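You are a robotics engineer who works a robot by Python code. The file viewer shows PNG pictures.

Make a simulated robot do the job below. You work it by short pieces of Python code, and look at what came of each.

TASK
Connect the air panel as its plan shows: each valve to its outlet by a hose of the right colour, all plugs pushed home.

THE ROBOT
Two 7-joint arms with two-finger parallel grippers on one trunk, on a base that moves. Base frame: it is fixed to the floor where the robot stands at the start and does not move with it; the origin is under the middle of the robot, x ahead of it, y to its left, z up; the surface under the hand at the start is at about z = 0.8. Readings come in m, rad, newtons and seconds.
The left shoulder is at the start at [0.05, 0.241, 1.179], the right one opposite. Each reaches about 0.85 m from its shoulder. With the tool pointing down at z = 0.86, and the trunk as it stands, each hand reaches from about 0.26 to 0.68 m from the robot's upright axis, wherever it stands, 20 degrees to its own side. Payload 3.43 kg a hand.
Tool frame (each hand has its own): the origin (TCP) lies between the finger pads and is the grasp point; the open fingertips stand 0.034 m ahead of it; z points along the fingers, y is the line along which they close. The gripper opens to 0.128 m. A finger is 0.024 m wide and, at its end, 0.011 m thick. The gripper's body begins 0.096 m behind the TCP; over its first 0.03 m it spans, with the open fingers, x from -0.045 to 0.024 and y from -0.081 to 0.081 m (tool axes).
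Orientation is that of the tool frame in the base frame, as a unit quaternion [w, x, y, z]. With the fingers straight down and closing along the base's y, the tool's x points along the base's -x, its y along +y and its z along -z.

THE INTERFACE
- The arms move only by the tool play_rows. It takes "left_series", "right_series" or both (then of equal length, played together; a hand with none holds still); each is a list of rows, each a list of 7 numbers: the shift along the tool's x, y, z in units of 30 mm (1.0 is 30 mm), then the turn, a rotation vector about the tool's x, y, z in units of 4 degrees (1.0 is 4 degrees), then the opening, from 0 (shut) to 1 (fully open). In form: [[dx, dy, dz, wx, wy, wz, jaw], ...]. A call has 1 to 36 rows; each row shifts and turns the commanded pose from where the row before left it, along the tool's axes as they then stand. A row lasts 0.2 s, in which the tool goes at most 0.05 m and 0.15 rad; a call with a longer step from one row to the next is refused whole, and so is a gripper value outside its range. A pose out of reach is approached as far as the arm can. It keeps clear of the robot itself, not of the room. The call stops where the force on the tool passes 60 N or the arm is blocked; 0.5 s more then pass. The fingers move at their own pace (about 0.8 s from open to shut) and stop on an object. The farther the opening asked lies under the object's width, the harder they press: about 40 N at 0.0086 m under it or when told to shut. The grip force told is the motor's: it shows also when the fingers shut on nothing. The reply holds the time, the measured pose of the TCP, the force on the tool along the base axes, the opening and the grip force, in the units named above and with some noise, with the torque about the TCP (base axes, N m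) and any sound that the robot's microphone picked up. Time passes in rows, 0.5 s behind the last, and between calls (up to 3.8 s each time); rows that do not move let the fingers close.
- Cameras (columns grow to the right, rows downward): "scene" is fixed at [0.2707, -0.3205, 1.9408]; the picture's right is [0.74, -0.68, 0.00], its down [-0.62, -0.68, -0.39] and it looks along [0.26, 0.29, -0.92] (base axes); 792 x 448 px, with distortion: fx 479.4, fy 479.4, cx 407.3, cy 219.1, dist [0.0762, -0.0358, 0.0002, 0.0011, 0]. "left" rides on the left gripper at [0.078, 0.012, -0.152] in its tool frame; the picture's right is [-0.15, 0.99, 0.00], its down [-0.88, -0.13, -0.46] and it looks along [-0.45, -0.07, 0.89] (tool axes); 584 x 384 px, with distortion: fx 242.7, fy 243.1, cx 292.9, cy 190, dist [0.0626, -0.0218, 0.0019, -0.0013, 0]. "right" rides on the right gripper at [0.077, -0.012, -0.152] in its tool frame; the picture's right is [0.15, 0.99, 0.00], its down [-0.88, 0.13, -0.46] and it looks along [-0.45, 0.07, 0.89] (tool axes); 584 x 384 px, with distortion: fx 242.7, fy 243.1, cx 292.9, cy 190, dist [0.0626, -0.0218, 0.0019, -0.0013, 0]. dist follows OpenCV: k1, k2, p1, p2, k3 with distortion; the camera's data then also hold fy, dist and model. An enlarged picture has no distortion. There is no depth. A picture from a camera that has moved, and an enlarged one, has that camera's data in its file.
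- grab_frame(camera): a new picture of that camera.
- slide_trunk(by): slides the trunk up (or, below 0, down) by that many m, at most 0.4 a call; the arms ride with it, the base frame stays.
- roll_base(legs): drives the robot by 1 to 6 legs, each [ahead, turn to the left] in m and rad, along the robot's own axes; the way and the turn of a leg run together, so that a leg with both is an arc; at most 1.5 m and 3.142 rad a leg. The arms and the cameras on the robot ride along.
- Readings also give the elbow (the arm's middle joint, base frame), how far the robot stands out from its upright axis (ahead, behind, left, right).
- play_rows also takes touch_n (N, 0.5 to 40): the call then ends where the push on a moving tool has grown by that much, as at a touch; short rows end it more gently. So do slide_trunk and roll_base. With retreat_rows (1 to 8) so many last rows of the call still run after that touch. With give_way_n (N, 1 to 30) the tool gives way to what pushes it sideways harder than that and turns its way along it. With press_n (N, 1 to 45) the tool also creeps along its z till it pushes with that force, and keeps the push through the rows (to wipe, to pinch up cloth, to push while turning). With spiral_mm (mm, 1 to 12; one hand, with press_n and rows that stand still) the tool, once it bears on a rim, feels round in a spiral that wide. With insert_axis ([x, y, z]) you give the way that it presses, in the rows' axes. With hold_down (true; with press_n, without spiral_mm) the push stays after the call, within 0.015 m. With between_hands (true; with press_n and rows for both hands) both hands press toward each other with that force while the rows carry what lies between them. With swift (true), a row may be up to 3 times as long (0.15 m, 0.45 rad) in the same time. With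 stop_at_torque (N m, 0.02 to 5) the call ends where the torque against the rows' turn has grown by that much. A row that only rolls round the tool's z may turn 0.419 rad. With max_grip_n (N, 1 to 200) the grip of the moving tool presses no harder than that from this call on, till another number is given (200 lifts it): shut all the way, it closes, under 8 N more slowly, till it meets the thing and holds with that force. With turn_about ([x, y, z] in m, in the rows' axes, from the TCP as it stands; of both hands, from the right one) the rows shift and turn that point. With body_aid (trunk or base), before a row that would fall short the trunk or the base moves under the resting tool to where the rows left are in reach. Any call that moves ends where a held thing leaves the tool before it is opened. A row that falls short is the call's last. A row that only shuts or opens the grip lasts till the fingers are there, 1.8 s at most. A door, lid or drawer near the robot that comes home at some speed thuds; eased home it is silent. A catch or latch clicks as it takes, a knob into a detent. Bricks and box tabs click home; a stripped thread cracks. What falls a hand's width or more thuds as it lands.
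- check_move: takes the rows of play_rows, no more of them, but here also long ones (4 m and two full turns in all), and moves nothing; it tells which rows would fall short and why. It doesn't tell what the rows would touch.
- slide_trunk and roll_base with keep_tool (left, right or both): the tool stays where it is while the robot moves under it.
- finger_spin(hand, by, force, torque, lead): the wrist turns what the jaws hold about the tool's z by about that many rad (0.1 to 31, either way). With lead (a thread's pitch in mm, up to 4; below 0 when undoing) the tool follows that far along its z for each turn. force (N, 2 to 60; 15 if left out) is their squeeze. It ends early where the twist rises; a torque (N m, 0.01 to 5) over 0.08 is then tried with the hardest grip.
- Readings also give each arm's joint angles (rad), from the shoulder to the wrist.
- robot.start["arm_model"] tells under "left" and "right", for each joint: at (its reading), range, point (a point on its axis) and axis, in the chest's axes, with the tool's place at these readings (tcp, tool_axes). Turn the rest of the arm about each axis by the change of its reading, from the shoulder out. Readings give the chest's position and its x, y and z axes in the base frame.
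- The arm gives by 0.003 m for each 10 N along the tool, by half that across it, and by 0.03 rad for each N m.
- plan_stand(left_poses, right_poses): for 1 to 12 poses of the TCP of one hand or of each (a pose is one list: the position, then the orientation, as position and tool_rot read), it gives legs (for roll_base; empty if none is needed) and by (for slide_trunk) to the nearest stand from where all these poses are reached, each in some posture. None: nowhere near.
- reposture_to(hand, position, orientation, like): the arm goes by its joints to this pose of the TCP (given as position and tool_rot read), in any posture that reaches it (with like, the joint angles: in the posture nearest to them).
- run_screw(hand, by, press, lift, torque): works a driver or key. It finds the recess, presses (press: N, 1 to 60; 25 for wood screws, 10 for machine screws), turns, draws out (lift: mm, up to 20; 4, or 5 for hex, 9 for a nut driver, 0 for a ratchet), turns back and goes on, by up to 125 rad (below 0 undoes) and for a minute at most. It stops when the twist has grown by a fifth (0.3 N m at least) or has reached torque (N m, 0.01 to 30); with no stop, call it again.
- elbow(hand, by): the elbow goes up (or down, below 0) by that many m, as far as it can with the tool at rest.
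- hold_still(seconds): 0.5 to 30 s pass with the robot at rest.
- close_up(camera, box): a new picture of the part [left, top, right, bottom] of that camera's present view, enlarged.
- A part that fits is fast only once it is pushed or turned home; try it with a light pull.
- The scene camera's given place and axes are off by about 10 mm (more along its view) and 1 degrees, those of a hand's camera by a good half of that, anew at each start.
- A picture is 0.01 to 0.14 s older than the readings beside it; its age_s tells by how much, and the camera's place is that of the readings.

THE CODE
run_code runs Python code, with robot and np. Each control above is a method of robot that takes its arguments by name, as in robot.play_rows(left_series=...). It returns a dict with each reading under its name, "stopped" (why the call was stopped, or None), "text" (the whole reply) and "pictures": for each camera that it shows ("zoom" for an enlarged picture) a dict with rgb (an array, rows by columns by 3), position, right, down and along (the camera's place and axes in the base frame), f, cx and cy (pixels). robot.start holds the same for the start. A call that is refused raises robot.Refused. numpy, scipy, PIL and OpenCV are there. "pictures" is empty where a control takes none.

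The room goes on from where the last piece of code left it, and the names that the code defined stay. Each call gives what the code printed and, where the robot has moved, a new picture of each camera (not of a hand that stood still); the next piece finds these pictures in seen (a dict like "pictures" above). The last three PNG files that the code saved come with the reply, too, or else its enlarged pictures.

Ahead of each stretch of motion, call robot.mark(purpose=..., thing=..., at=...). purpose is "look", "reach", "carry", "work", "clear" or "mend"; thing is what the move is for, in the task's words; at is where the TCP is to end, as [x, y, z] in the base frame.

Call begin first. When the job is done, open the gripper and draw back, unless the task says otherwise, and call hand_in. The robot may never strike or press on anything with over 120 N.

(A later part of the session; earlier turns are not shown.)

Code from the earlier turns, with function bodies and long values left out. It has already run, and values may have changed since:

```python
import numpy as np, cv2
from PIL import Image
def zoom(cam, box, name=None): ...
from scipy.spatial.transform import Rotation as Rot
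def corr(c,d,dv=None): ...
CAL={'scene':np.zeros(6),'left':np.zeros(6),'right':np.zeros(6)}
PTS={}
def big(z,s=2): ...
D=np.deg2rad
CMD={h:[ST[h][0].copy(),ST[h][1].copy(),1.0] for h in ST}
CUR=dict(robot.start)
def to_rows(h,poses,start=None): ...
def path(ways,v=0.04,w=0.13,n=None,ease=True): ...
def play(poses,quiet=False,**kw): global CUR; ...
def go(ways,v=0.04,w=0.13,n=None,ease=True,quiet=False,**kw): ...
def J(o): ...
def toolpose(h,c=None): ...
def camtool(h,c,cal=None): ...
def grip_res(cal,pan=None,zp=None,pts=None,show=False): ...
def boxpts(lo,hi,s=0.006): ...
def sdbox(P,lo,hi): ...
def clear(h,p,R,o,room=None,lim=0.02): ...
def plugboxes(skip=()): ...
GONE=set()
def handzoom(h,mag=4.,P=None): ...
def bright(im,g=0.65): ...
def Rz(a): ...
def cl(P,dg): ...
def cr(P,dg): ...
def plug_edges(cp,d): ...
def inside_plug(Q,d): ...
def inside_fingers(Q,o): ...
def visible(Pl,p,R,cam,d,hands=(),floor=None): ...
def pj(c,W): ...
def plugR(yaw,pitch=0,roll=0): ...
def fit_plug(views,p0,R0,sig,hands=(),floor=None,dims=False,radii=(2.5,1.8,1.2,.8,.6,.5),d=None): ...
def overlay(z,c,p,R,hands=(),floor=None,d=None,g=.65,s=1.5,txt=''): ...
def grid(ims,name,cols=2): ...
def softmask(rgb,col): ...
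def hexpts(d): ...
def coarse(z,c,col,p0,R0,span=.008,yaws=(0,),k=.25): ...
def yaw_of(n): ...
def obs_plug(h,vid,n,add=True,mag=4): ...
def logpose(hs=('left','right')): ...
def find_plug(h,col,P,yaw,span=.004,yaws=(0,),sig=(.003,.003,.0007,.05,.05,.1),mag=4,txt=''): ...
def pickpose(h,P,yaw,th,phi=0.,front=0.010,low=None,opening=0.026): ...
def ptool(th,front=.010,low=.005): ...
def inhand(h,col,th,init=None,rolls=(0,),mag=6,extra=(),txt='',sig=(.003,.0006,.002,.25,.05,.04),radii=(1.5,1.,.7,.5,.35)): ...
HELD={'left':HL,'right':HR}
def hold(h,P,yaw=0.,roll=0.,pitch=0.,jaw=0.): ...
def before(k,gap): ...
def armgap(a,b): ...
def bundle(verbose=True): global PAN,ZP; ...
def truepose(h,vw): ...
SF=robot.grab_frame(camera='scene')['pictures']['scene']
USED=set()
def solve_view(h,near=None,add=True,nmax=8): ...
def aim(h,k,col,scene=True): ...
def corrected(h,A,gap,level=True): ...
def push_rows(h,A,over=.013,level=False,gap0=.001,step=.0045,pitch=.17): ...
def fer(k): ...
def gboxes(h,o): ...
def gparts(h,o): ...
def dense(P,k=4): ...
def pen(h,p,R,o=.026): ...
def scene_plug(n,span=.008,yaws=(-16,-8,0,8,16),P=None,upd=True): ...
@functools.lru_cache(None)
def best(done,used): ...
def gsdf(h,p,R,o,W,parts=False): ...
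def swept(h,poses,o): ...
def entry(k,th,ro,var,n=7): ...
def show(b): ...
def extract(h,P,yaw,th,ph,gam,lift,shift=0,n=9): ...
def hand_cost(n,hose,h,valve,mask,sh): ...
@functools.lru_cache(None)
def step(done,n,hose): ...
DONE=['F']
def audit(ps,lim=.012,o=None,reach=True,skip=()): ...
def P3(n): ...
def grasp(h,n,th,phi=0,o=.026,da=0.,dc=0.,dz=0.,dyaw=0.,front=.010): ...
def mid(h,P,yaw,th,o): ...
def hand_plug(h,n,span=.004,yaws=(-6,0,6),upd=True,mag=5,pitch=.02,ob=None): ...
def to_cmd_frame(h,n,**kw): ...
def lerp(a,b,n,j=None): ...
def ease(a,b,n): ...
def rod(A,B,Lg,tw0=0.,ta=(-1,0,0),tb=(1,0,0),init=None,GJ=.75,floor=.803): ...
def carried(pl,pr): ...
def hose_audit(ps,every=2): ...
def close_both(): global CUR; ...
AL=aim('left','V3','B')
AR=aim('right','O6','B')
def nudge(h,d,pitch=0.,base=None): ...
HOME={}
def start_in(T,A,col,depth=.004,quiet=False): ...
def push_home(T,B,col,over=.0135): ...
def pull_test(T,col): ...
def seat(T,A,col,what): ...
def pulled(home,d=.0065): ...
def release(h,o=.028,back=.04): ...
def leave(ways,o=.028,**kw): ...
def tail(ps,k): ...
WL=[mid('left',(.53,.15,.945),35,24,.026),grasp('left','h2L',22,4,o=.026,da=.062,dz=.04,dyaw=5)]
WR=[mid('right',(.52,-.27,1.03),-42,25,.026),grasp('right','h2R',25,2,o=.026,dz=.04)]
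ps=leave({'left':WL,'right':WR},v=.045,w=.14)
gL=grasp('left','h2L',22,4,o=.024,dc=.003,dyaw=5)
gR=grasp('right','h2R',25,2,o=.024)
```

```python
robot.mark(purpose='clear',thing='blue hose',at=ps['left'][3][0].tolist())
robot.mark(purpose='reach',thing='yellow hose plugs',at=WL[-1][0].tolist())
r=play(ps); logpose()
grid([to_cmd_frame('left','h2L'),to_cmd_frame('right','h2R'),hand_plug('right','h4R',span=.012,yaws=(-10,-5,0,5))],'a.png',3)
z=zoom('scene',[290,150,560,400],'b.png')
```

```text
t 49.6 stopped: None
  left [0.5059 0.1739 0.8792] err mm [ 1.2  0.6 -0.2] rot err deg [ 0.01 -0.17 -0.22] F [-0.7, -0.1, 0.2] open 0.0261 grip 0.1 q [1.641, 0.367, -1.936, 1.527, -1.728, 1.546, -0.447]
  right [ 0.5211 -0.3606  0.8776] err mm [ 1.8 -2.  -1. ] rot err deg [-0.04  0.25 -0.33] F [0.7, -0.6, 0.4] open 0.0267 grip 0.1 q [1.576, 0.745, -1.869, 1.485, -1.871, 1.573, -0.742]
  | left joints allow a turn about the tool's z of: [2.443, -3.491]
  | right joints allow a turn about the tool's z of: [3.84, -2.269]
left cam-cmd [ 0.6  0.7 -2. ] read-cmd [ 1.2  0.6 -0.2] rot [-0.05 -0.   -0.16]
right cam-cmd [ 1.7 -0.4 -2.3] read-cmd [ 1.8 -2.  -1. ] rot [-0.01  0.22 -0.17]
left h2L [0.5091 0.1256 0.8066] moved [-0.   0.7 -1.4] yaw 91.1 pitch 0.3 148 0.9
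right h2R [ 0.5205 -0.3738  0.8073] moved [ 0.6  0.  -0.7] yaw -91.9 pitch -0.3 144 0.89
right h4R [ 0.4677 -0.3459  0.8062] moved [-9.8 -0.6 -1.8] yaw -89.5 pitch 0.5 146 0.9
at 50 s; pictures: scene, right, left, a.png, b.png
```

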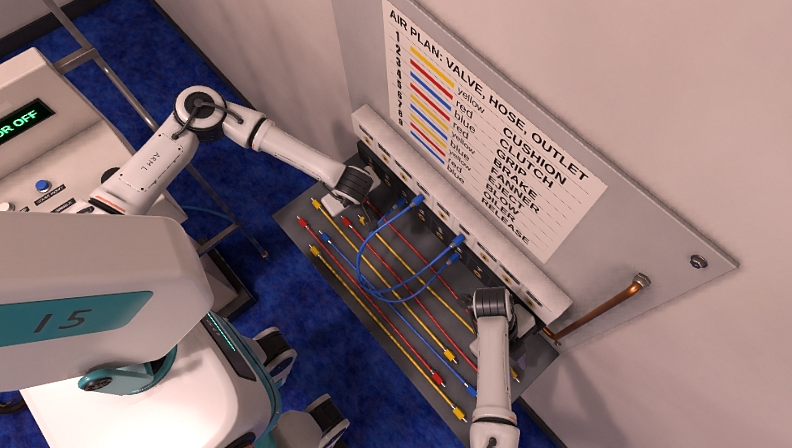

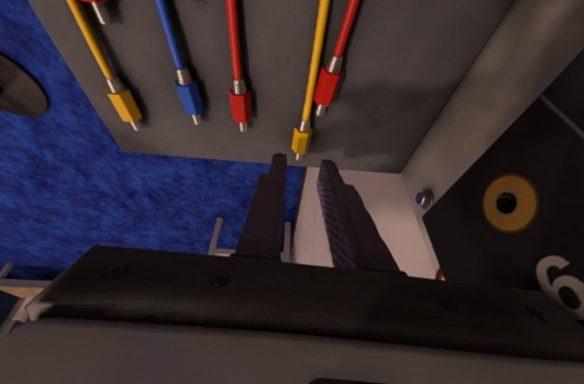

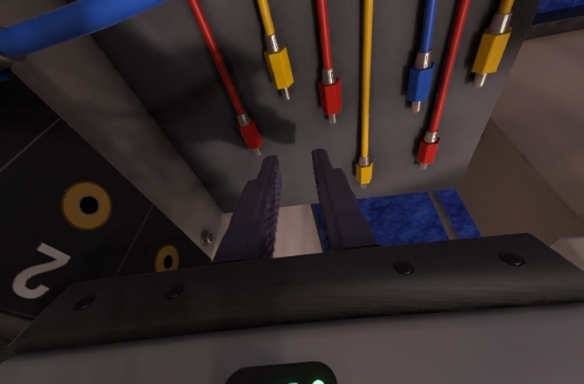

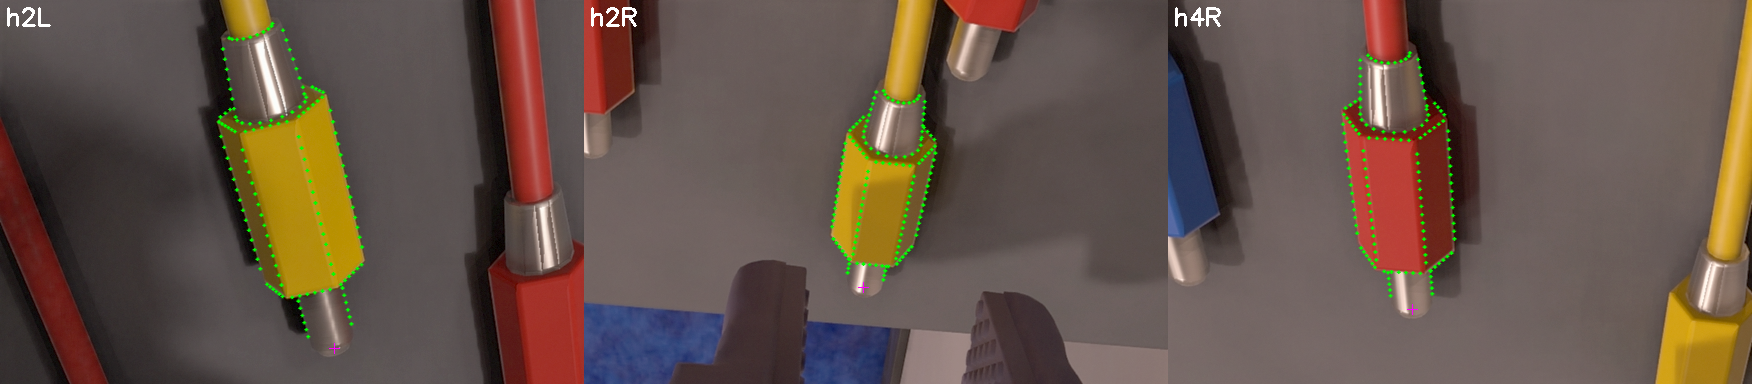

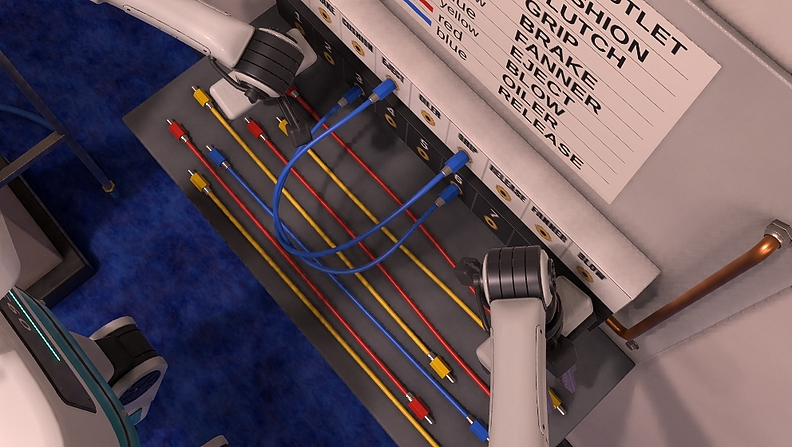

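```python
gL=grasp('left','h2L',22,4.5,o=.027,dc=.005,dyaw=5,dz=.0008); gR=grasp('right','h2R',25,2,o=.025,dz=.0008)
ps=path({'left':[grasp('left','h2L',22,4.5,o=.026,da=.022,dc=0,dz=.008,dyaw=5),gL],'right':[grasp('right','h2R',25,2,o=.025,dz=.012),gR]},v=.014)
ps['right']=[(p,R,CMD['right'][2]) for p,R,j in ps['right']]; ps['left']=[(p,R,CMD['left'][2]) for p,R,j in ps['left']]
audit(ps,reach=False)
robot.mark(purpose='reach',thing='yellow hose plugs',at=gL[0].tolist())
r=play(ps); logpose()
grid([hand_plug('left','h2L',upd=False,mag=4),hand_plug('right','h2R',upd=False,mag=4)],'a.png')
z=zoom('scene',[310,150,460,260],'b.png')
```

```text
left 7 rows; room {'finger-shelf': (2.5, 6)} loops {'F': (-16, 'wrist', 6), 'C': (-1, 'body', 5), 'C!': (0, 'body', 4)}
right 7 rows; room {'body-vblock': (8.5, 0), 'body-oblock': (10.8, 0), 'finger-shelf': (2.5, 6)} loops {}
hand gap 0.15 at 6
t 51.3 stopped: None
  left [0.5015 0.1116 0.8396] err mm [ 1.5  0.4 -0.8] rot err deg [-0.21  0.06 -0.01] F [-0.5, -0.1, -0.4] open 0.0261 grip 0.0 q [1.545, 0.182, -1.936, 1.386, -1.751, 1.522, -0.377]
  right [ 0.5204 -0.3594  0.8375] err mm [ 2.1 -1.3 -1.9] rot err deg [-0.04  0.29 -0.22] F [1.0, -0.2, 0.9] open 0.0267 grip 0.1 q [1.504, 0.721, -1.887, 1.443, -1.908, 1.504, -0.724]
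  | left joints allow a turn about the tool's z of: [2.618, -3.665]
  | right joints allow a turn about the tool's z of: [3.84, -2.269]
left cam-cmd [ 0.6 -0.4 -0.8] read-cmd [ 1.5  0.4 -0.8] rot [-0.27  0.18 -0.06]
right cam-cmd [ 0.8 -1.3 -0.5] read-cmd [ 2.1 -1.3 -1.9] rot [-0.04  0.23 -0.12]
left h2L [0.5083 0.1252 0.8071] moved [-0.1  0.2 -0.8] yaw 90.8 pitch -0.5 144 0.88
right h2R [ 0.5193 -0.3748  0.8082] moved [ 0.4 -1.4  0.3] yaw -91.7 pitch 0.1 143 0.89
at 51 s; pictures: scene, right, left, a.png, b.png
```

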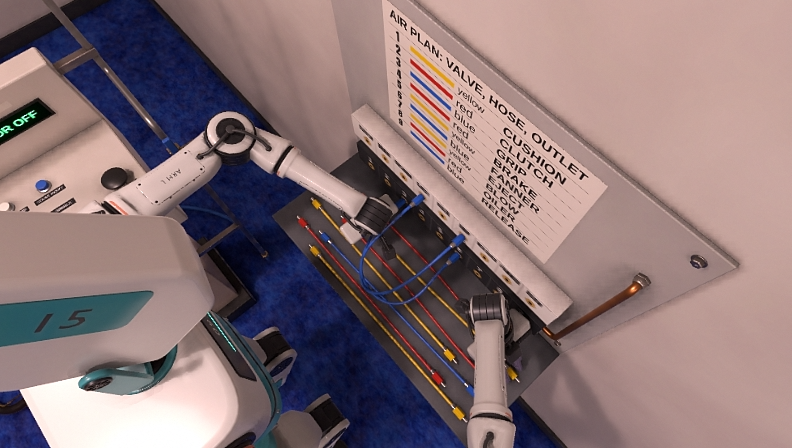

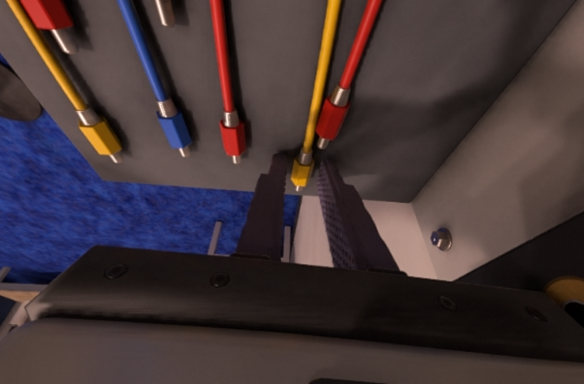

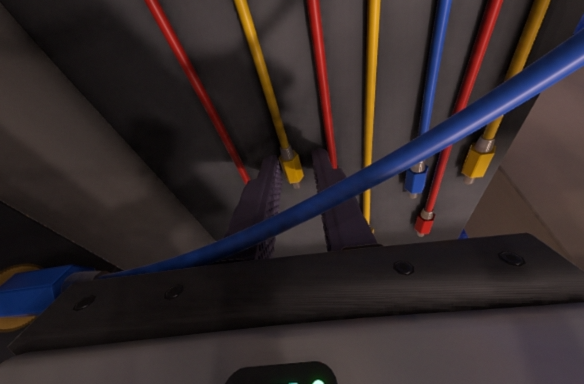

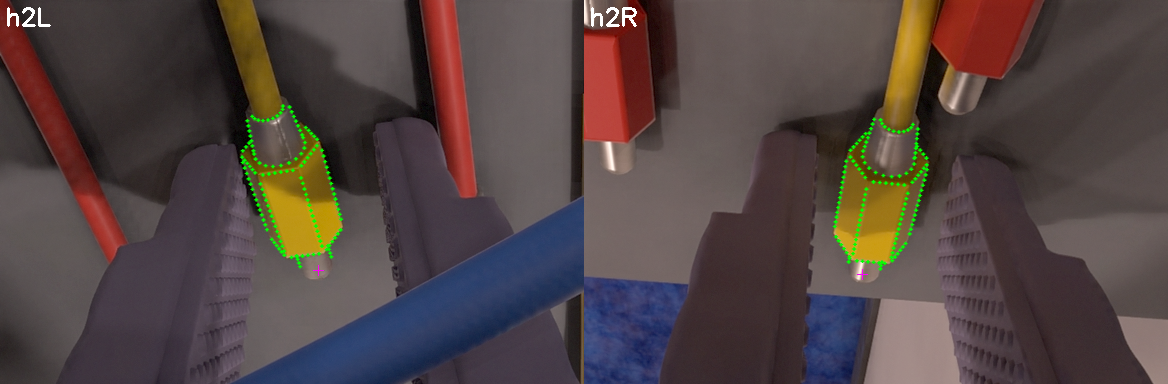

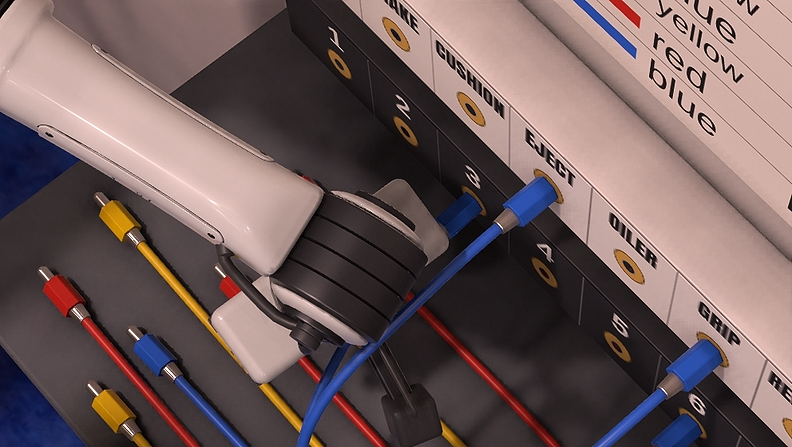

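```python
r=play({'left':[(CMD['left'][0]-[0,0,.0008],CMD['left'][1],0)]*3,'right':[(CMD['right'][0],CMD['right'][1],0)]*3})
HELD['left'],i1=inhand('left','Y',D(22)); HELD['right'],i2=inhand('right','Y',D(25)); grid([i1,i2],'a.png')
def plugnow(h):
    p,R,_=CMD[h]; c=p+R@HELD[h][0]; a=R@HELD[h][1][:,0]; return c,np.rad2deg(np.arctan2(a[1],a[0]))
print(plugnow('left'),plugnow('right'))
WL=[hold('left',(.500,.131,.832),D(86),D(-4)),hold('left',(.485,.178,.855),D(85),D(-3)),hold('left',(.405,.178,.872),D(76)),hold('left',(.375,.14,.965),D(48)),hold('left',(.41,.0,1.02),D(12)),hold('left',(.495,-.055,.985),D(1)),hold('left',before('V5',.009))]
WR=[hold('right',(.514,-.366,.836),D(-90),D(2)),hold('right',(.495,-.318,.858),D(-88),D(2)),hold('right',(.405,-.314,.872),D(-76)),hold('right',(.385,-.305,.975),D(-50)),hold('right',(.44,-.28,1.06),D(-18)),hold('right',(.505,-.247,1.052),D(-3)),hold('right',before('O8',.009))]
ps=path({'left':WL,'right':WR},v=.042,w=.14); audit(ps); hose_audit(ps,2)
```

```text
t 52.5 stopped: None
  left [0.501  0.111  0.8391] err mm [ 1.  -0.2 -0.5] rot err deg [-0.13  0.14  0.01] F [-0.2, -0.5, 0.2] open 0.0141 grip 39.6 q [1.543, 0.182, -1.937, 1.386, -1.752, 1.522, -0.377]
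  right [ 0.5204 -0.3593  0.8375] err mm [ 2.1 -1.2 -1.9] rot err deg [-0.04  0.29 -0.22] F [0.5, -0.1, -0.6] open 0.0146 grip 40.6 q [1.503, 0.721, -1.887, 1.443, -1.908, 1.504, -0.724]
  | left joints allow a turn about the tool's z of: [2.618, -3.665]
  | right joints allow a turn about the tool's z of: [3.84, -2.269]
left plug in tool [-0.8  0.3 33.9] vs plan (a,side,up) [-0.4  0.3 -0.1] yaw 1.5 pitch 0.5 roll 4.6 112 0.87
right plug in tool [-1.1 -0.5 33.8] vs plan (a,side,up) [ 0.  -0.5  0.7] yaw 0.7 pitch 0.1 roll -2.5 107 0.89
(array([0.5031, 0.1245, 0.8086]), np.float64(87.63928716373249)) (array([ 0.5184, -0.3734,  0.8092]), np.float64(-91.2240976182464))
left 19 rows; room {} loops {'F': (-10, 'cam', 1)}
right 19 rows; room {} loops {}
hand gap 0.062 at 18
every row is in reach
0 span 0.454 low [ 0.505 -0.12   0.808] mid [ 0.505 -0.12   0.808] minx 0.498 {'F': 0.108, 'C': 0.094}
2 span 0.452 low [ 0.471 -0.07   0.831] mid [ 0.471 -0.07   0.831] minx 0.469 {'F': 0.076, 'C': 0.069}
4 span 0.45 low [ 0.378 -0.068  0.846] mid [ 0.378 -0.068  0.846] minx 0.378 {'F': 0.064, 'C': 0.066}
6 span 0.436 low [ 0.325 -0.073  0.89 ] mid [ 0.325 -0.073  0.89 ] minx 0.325 {'F': 0.064, 'C': 0.073}
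8 span 0.408 low [ 0.285 -0.065  0.939] mid [ 0.285 -0.086  0.939] minx 0.285 {'F': 0.092, 'C': 0.104}
10 span 0.355 low [ 0.257 -0.092  0.969] mid [ 0.258 -0.112  0.97 ] minx 0.257 {'F': 0.082, 'C': 0.116}
12 span 0.29 low [ 0.253 -0.105  0.987] mid [ 0.252 -0.146  0.99 ] minx 0.251 {'F': 0.048, 'C': 0.102}
14 span 0.228 low [ 0.28  -0.124  0.975] mid [ 0.278 -0.165  0.98 ] minx 0.277 {'F': 0.048, 'C': 0.061}
16 span 0.201 low [ 0.347 -0.111  0.944] mid [ 0.33  -0.168  0.957] minx 0.33 {'F': 0.036, 'C': 0.004}
18 span 0.211 low [ 0.399 -0.099  0.91 ] mid [ 0.368 -0.169  0.934] minx 0.368 {'F': 0.005, 'C': 0.045}
at 53 s; pictures: scene, right, left, a.png
```

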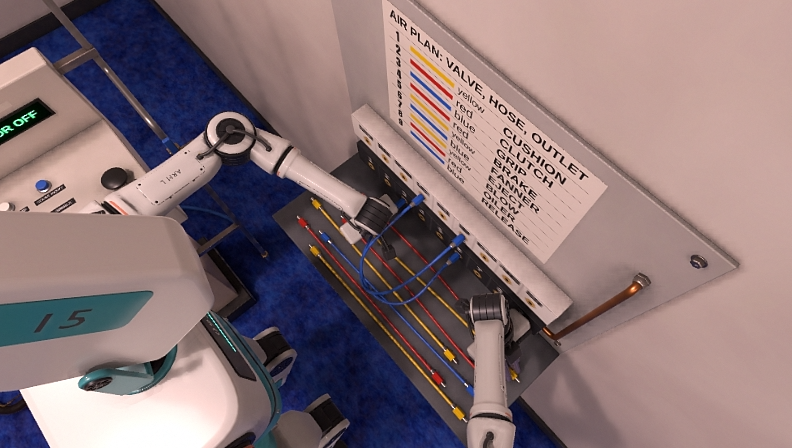

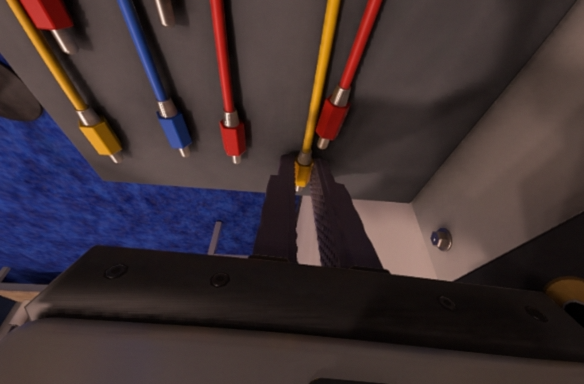

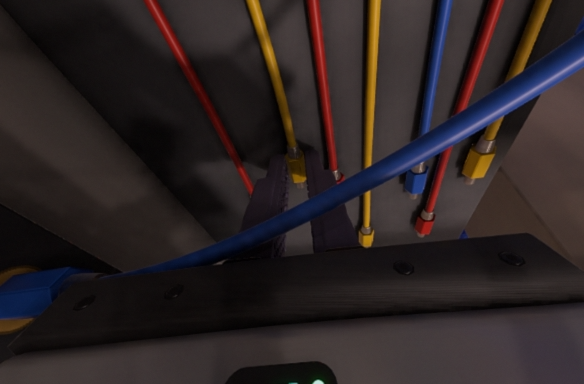

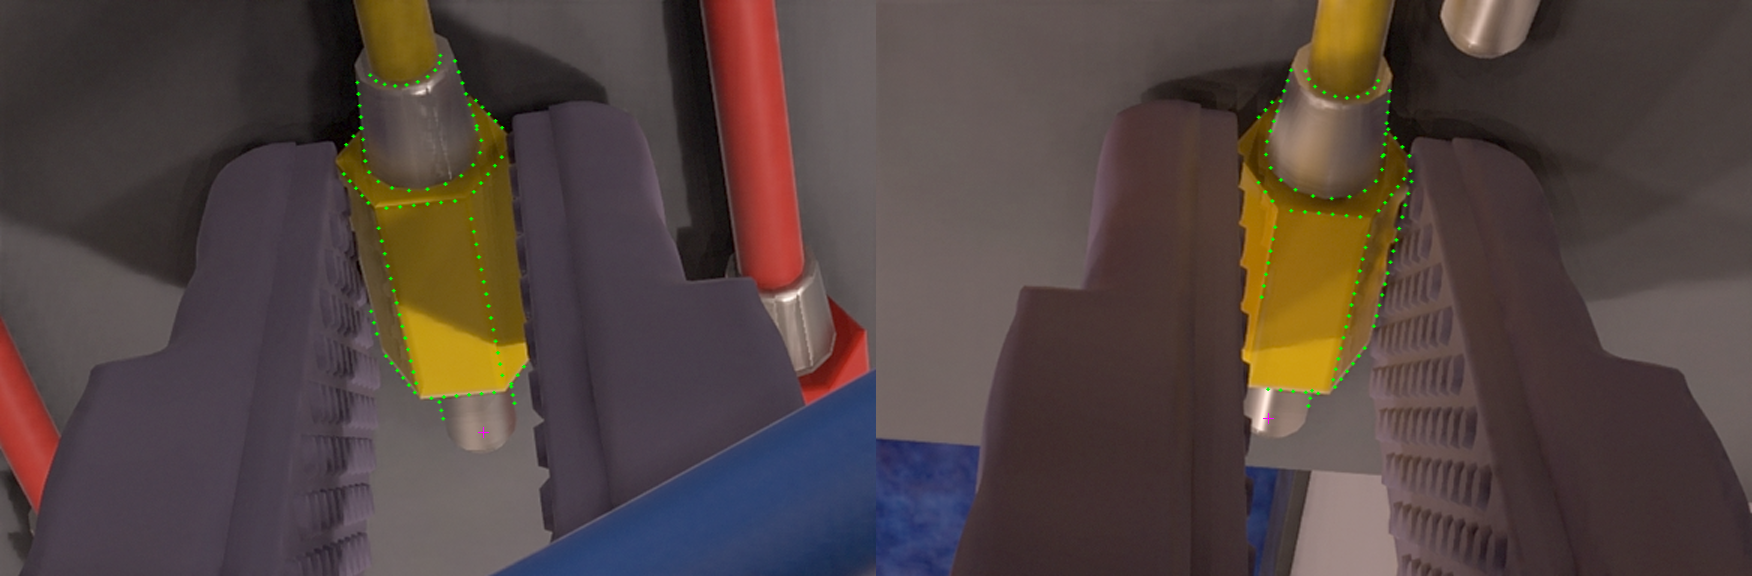

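```python
WL[0]=hold('left',(.501,.133,.829),D(87),D(-4)); WL[1]=hold('left',(.49,.183,.846),D(85),D(-3)); WL[2]=hold('left',(.405,.181,.868),D(76))
WR[0]=hold('right',(.515,-.364,.836),D(-90),D(2)); WR[1]=hold('right',(.498,-.313,.858),D(-88),D(2)); WR[2]=hold('right',(.405,-.311,.872),D(-76))
ps=path({'left':WL,'right':WR},v=.038,w=.14); audit(ps,reach=False)
robot.mark(purpose='carry',thing='yellow hose to valve 5 and outlet FANNER',at=WL[-1][0].tolist())
r=play(ps)
AL=aim('left','V5','Y'); AR=aim('right','O8','Y'); grid(AL['ims']+AR['ims'],'a.png')
```

```text
left 20 rows; room {} loops {'F': (-4, 'cam', 1)}
right 20 rows; room {} loops {}
hand gap 0.062 at 19
t 57.0 stopped: None
  left [ 0.5422 -0.0581  0.9552] err mm [ 0.4  0.9 -1.7] rot err deg [-0.08  0.21  0.11] F [-0.1, 0.1, -0.4] open 0.0141 grip 40.5 q [1.698, 0.01, -1.763, 1.335, -1.77, 1.318, -1.791]
  right [ 0.542  -0.2384  1.0638] err mm [ 2.3 -0.3 -2. ] rot err deg [ 0.12 -0.14  0.11] F [0.4, -0.4, 0.3] open 0.0146 grip 39.9 q [1.873, 0.887, -1.651, 1.834, -1.703, 1.419, -2.171]
  | left joints allow a turn about the tool's z of: [1.222, -5.236]
  | right joints allow a turn about the tool's z of: [5.236, -0.698]
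  | heard: pop, thud
left V5 rings 4 0.52 true-cmd [ 0.6 -0.1 -2.2] | tip-socket hand [-7.4 -0.4 -3. ] both [-8.5 -0.4 -2.2] axis deg [-0.3  0.5] inl 0.88 0.91 moved in hand [-0.  -0.1 -0.2]
right O8 rings 5 0.95 true-cmd [ 1.1  0.2 -2.6] | tip-socket hand [-7.2  0.3 -3.8] both [-6.7  0.4 -4.2] axis deg [-0.1 -0.6] inl 0.8 0.79 moved in hand [ 1.2  0.2 -1.4]
at 57 s; pictures: scene, right, left, a.png
```

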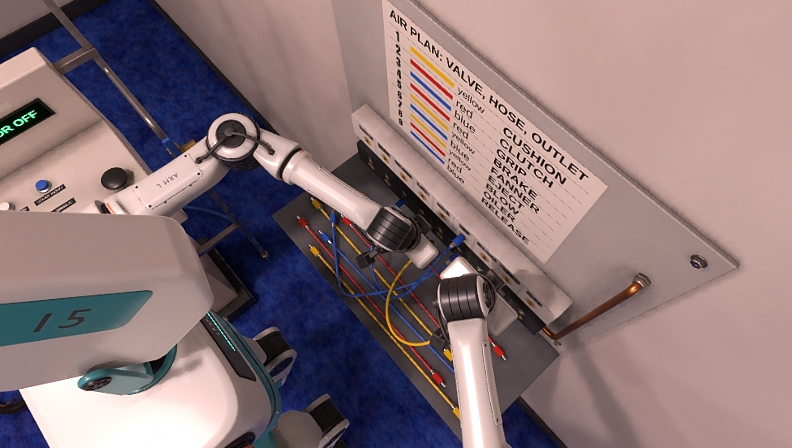

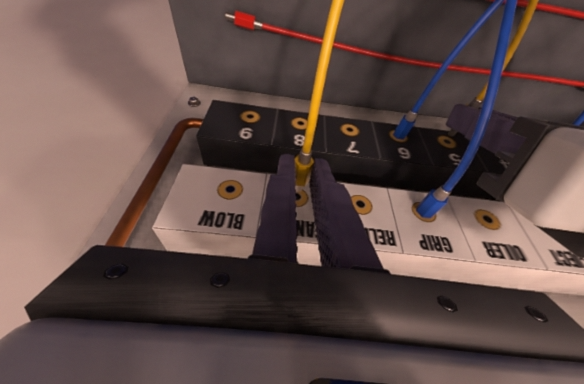

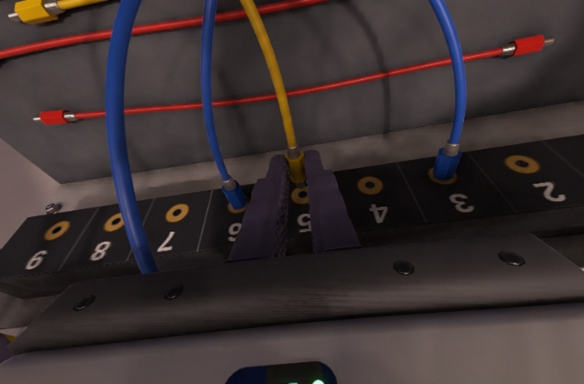

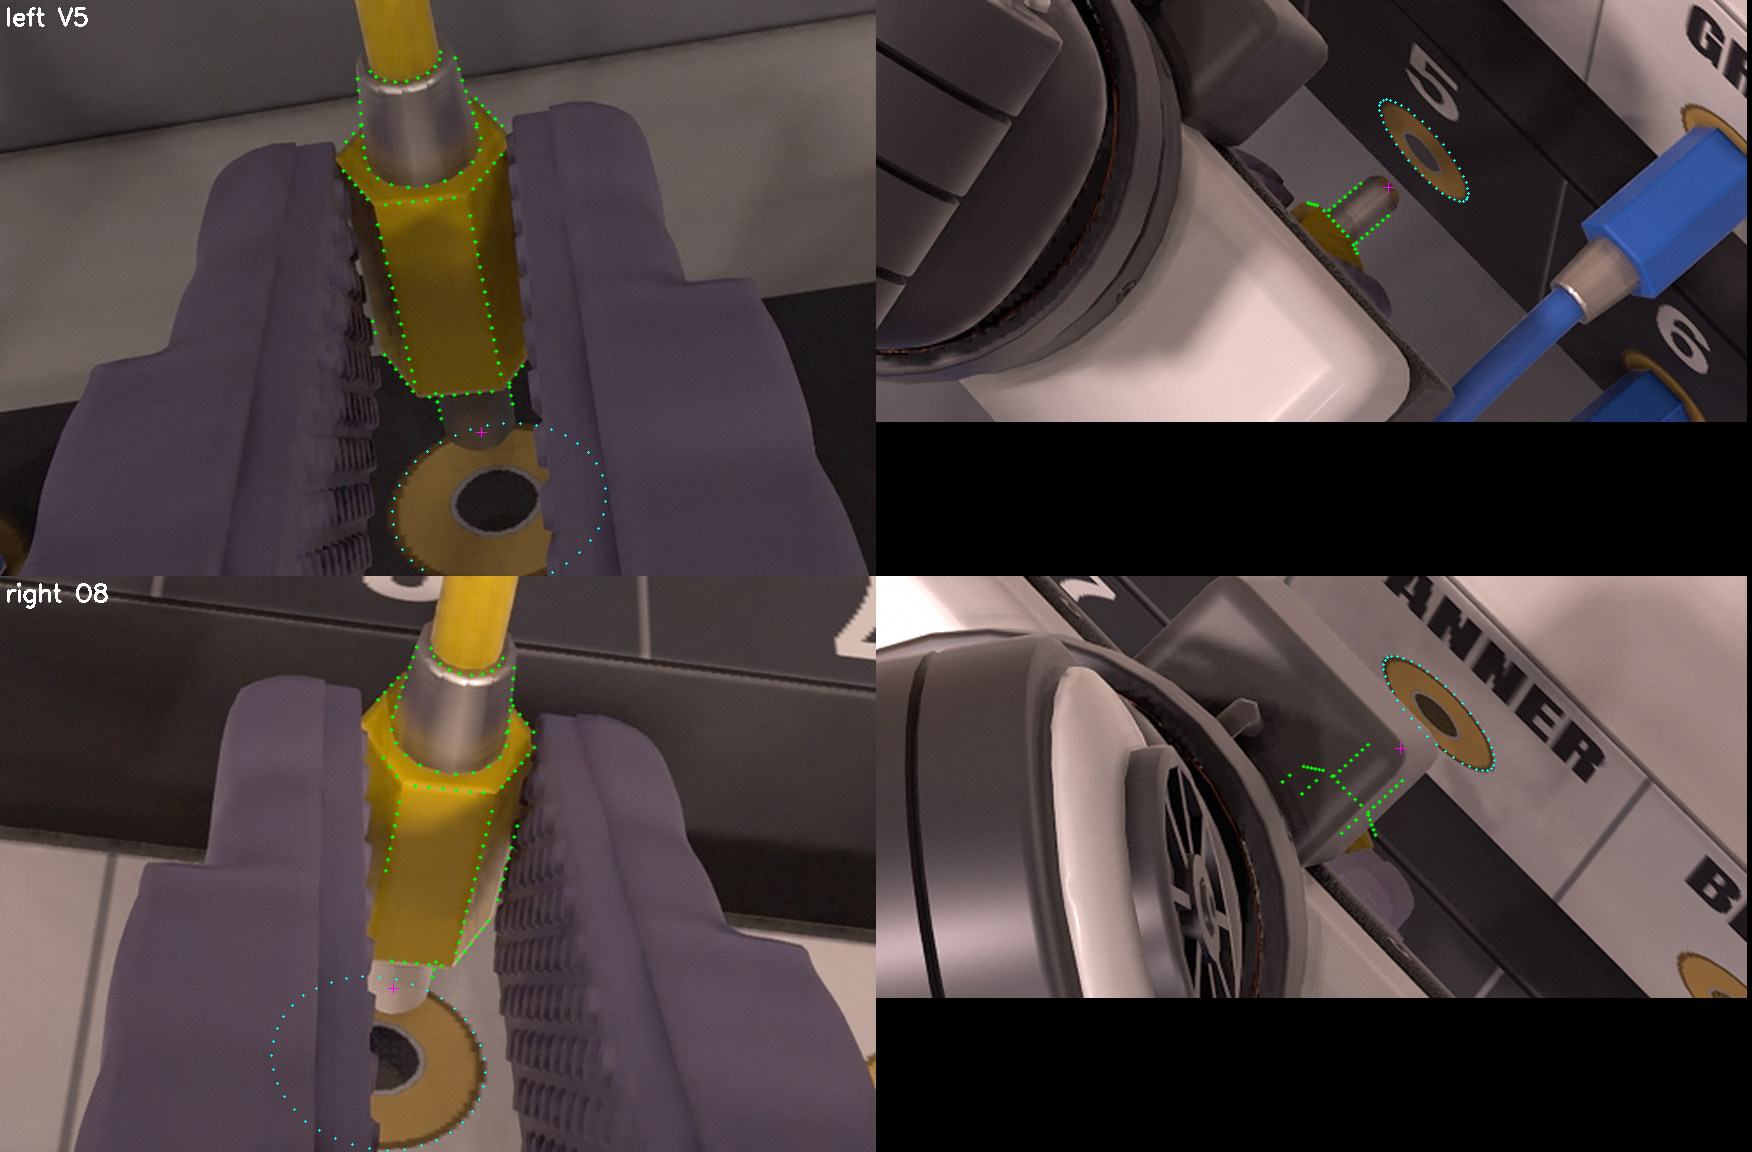

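```python
z=zoom('scene',[285,170,505,370]); Image.fromarray(big(z,2)).save('a.png')
z=zoom('scene',[295,185,395,260]); Image.fromarray(big(z,2)).save('b.png')
print(r['text'])
```

```text
time: 57.0
left_position: [0.5422, -0.0581, 0.9552]
left_tool_rot: [0.185, 0.012, 0.983, -0.003]
left_contact_force: [-0.1, 0.1, -0.4]
left_torque: [0.02, -0.05, 0.01]
left_opening: 0.0141
left_grip_force: 40.5
left_joint angles: [1.698, 0.01, -1.763, 1.335, -1.77, 1.318, -1.791]
left_elbow: [0.3583, 0.2233, 1.217]
right_position: [0.542, -0.2384, 1.0638]
right_tool_rot: [0.217, 0.005, 0.976, 0.0]
right_contact_force: [0.4, -0.4, 0.3]
right_torque: [0.0, -0.03, 0.0]
right_opening: 0.0146
right_grip_force: 39.9
right_joint angles: [1.873, 0.887, -1.651, 1.834, -1.703, 1.419, -2.171]
right_elbow: [0.2542, -0.4678, 1.2409]
left joints allow a turn about the tool's z of: [1.222, -5.236]
right joints allow a turn about the tool's z of: [5.236, -0.698]
trunk travel left (down, up): [-0.352, 0.049]
robot x, y, heading: [0.0036, -0.0011, 0.001]
stands out: [0.567, 0.28, 0.294, 0.532]
chest position: [-0.0001, -0.0002, 1.183]
chest axes: [[1.0, 0.0, 0.0], [0.0, 1.0, -0.0002], [0.0, 0.0002, 1.0]]
heard: pop, thud
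at 57 s; pictures: a.png, b.png
```

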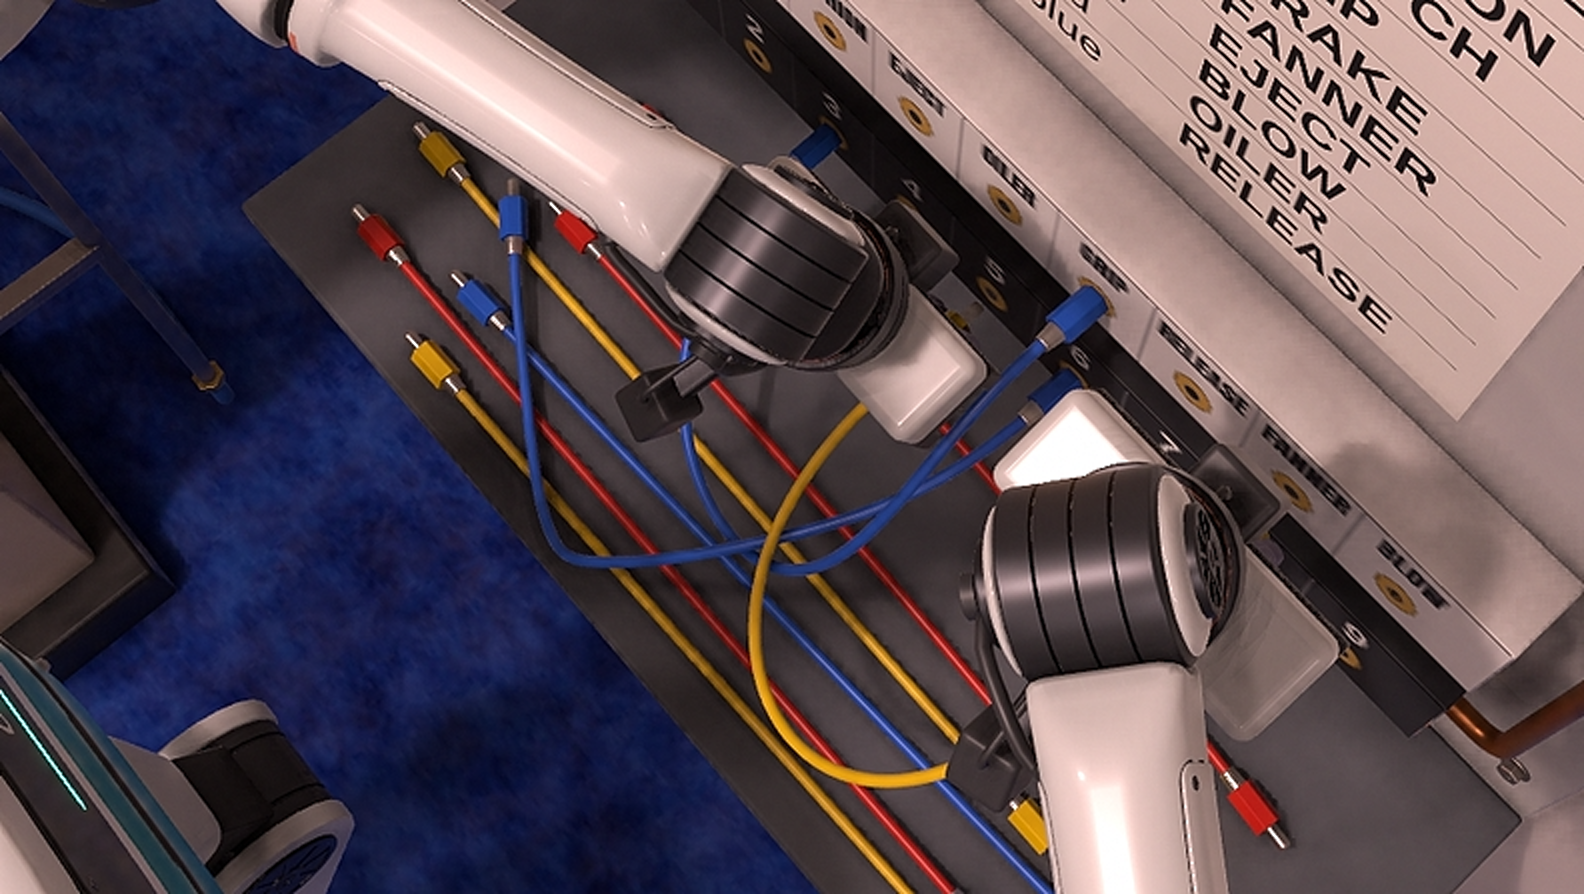

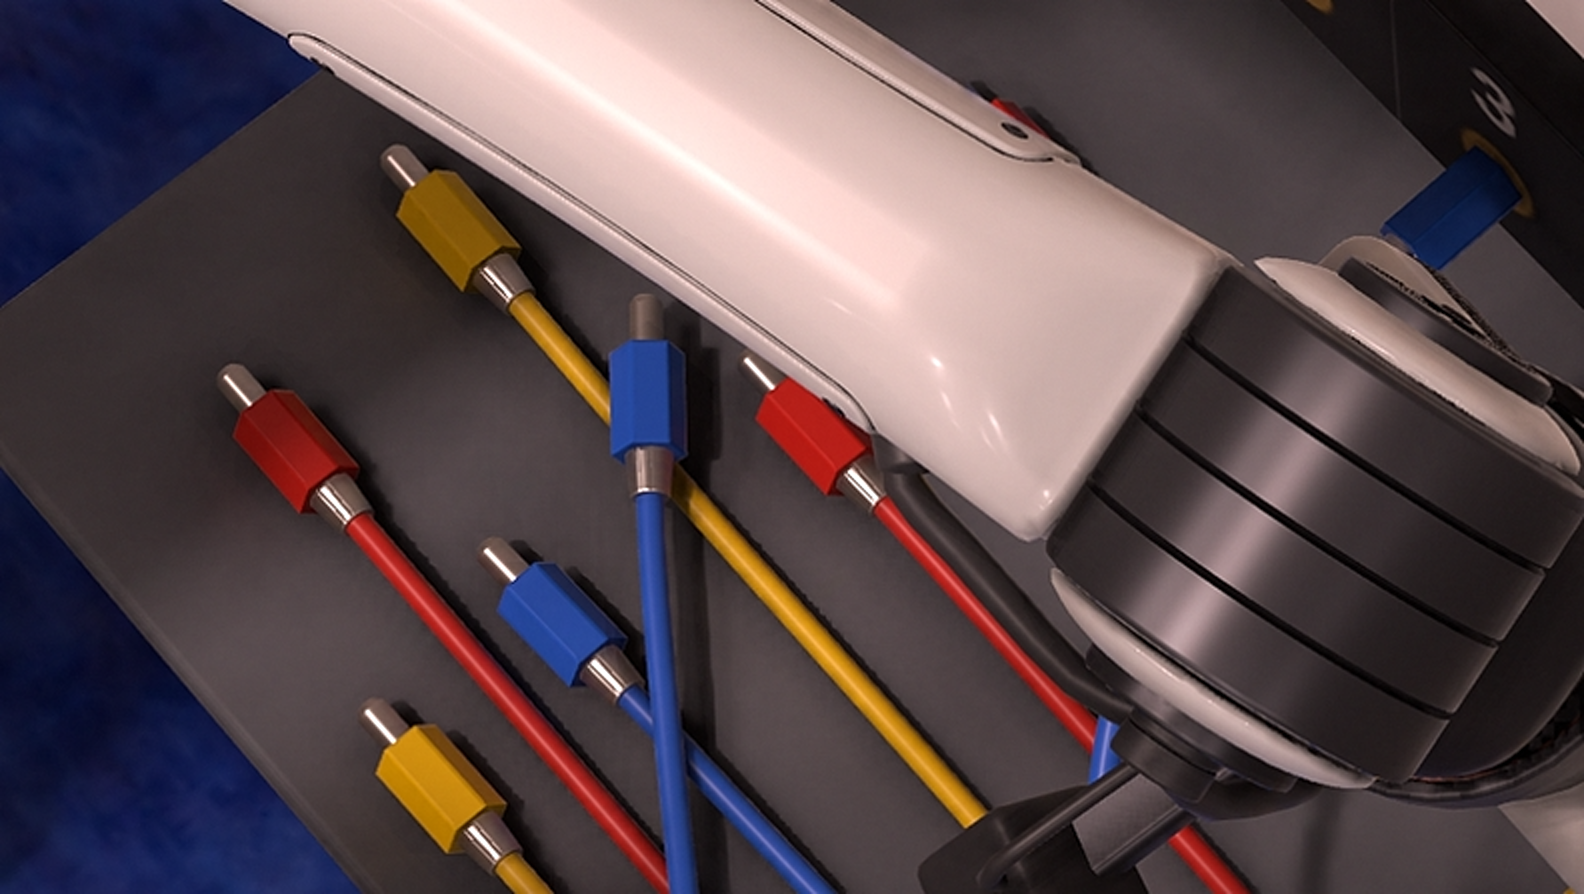

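```python
USED.discard('O4'); DONE.remove('F')
_aim=aim
def aim(h,k,col,scene=None):
    if scene is None:
        tp,tR=toolpose(h); tip=tp+tR@(HELD[h][0]+HELD[h][1][:,0]*.016); v=corr(SF,CAL['scene'])['position']-tip; v/=np.linalg.norm(v)
        W=tip+np.arange(.03,.45,.005)[:,None]*v
        scene=min(gsdf(g,*toolpose(g),.015,W).min() for g in('left','right'))>.003
    A=_aim(h,k,col,scene)
    if not scene:
        b=np.array([-.0004,0,0])+.0005*A['tR']@np.array([-1,0,0.])*0; u=np.cross([1,0,0],A['tR'][:,1]); A['e']=A['e']+b+.0005*u; print('   (hand camera only)')
    return A
HELD['right'],_=inhand('right','Y',D(25))
AL=aim('left','V5','Y'); AR=aim('right','O8','Y'); print(AL['e'],AR['e'])
ok,B=seat({'left':'V5','right':'O8'},{'left':AL,'right':AR},'Y','yellow plugs in valve 5 and outlet FANNER')
```

```text
right plug in tool [-1.2 -0.4 34.8] vs plan (a,side,up) [ 0.6 -0.4 -0.1] yaw 0.5 pitch -1.3 roll -2.1 107 0.87
left V5 rings 3 0.73 true-cmd [ 0.7 -0.2 -2.2] | tip-socket hand [-7.3 -0.5 -3.1] both [-8.5 -0.4 -2.1] axis deg [-0.2  0.5] inl 0.88 0.87 moved in hand [-0.1  0.   0.1]
right O8 rings 6 1.27 true-cmd [ 1.2  0.1 -2.7] | tip-socket hand [-7.   0.2 -4. ] both [-7.   0.2 -4. ] axis deg [-0.2 -0.8] inl 0.81 0.81 moved in hand [ 0.2  0.  -0.2]
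   (hand camera only)
[-0.0085 -0.0004 -0.0021] [-0.0074  0.0002 -0.0035]
t 58.4 stopped: None
  left [ 0.5543 -0.0592  0.9573] err mm [ 0.  -0.6 -1.7] rot err deg [-0.08  0.32  0.11] F [-1.4, -0.4, -1.6] open 0.0141 grip 39.9 q [1.695, -0.002, -1.758, 1.279, -1.756, 1.316, -1.838]
  right [ 0.5525 -0.239   1.067 ] err mm [ 1.4 -0.7 -2.3] rot err deg [0.01 0.22 0.09] F [-1.5, -0.3, -2.4] open 0.0146 grip 40.3 q [1.871, 0.86, -1.646, 1.778, -1.693, 1.419, -2.203]
  | left joints allow a turn about the tool's z of: [1.047, -5.236]
  | right joints allow a turn about the tool's z of: [5.236, -0.698]
left V5 rings 3 0.63 true-cmd [-0.7 -0.4 -1.5] | tip-socket hand [ 3.7 -0.3 -0.8] both [ 3.7 -0.3 -0.8] axis deg [-0.2  0.2] inl 0.91 0.91 moved in hand [ 1.3 -0.1 -1.4]
   (hand camera only)
right O8 rings 5 0.73 true-cmd [ 0.2  0.2 -2.9] | tip-socket hand [ 3.2  0.2 -1.3] both [ 3.2  0.2 -1.3] axis deg [ 0.  -1.8] inl 0.84 0.84 moved in hand [-0.   0.  -0.1]
   (hand camera only)
t 59.8 stopped: None
  left [ 0.5629 -0.0578  0.9576] err mm [-13.6   0.7  -1. ] rot err deg [0.5  1.96 0.34] F [-22.0, 4.0, -2.1] open 0.0141 grip 39.6 q [1.684, -0.028, -1.761, 1.199, -1.747, 1.311, -1.89]
  right [ 0.5624 -0.2387  1.0669] err mm [-11.5  -0.4  -1.9] rot err deg [-0.22  2.2   0.15] F [-24.9, -0.9, -2.7] open 0.0146 grip 40.6 q [1.855, 0.826, -1.648, 1.709, -1.695, 1.414, -2.239]
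  | left joints allow a turn about the tool's z of: [1.047, -5.236]
  | right joints allow a turn about the tool's z of: [5.236, -0.698]
  | heard: snap, snap
left V5 rings 3 1.22 true-cmd [-12.7  -0.6  -1. ] | tip-socket hand [14.3 -0.4 -1. ] both [14.3 -0.4 -1. ] axis deg [-0.6  0.5] inl 0.86 0.86 moved in hand [ 0.3 -0.1 -0.4]
   (hand camera only)
right O8 rings 4 0.67 true-cmd [-12.    0.3  -2.4] | tip-socket hand [13.6  0.1 -1.1] both [13.6  0.1 -1.1] axis deg [ 0.1 -1.5] inl 0.83 0.83 moved in hand [-0.  -0.   0.1]
   (hand camera only)
t 60.7 stopped: None
  left [ 0.5626 -0.0574  0.9574] err mm [ 5.1  1.2 -1.6] rot err deg [-0.22 -0.37  0.2 ] F [7.4, -2.7, -2.3] open 0.0141 grip 39.8 q [1.696, -0.005, -1.758, 1.26, -1.765, 1.307, -1.85]
  right [ 0.5619 -0.2375  1.0658] err mm [ 7.1  0.8 -3.5] rot err deg [ 0.23 -0.62  0.14] F [9.2, 3.3, -4.0] open 0.0146 grip 40.0 q [1.883, 0.855, -1.669, 1.765, -1.7, 1.395, -2.204]
  | left joints allow a turn about the tool's z of: [1.047, -5.236]
  | right joints allow a turn about the tool's z of: [5.236, -0.698]
left V5 rings 2 0.13 true-cmd [ 5.9 -0.1 -1.7] | tip-socket hand [14.1 -0.3 -1. ] both [14.4 -0.4 -1.2] axis deg [-0.7  0.9] inl 0.89 0.87 moved in hand [ 0.3 -0.  -0.2]
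right O8 rings 4 1.03 true-cmd [ 6.2  0.1 -3.4] | tip-socket hand [13.2  0.  -1. ] both [13.2  0.  -1. ] axis deg [-0.1 -1.2] inl 0.87 0.87 moved in hand [-0.2 -0.   0.2]
   (hand camera only)
RESULT {'left': 'V5', 'right': 'O8'} snaps 2, holds
at 61 s; pictures: scene, right, left, a.png
```

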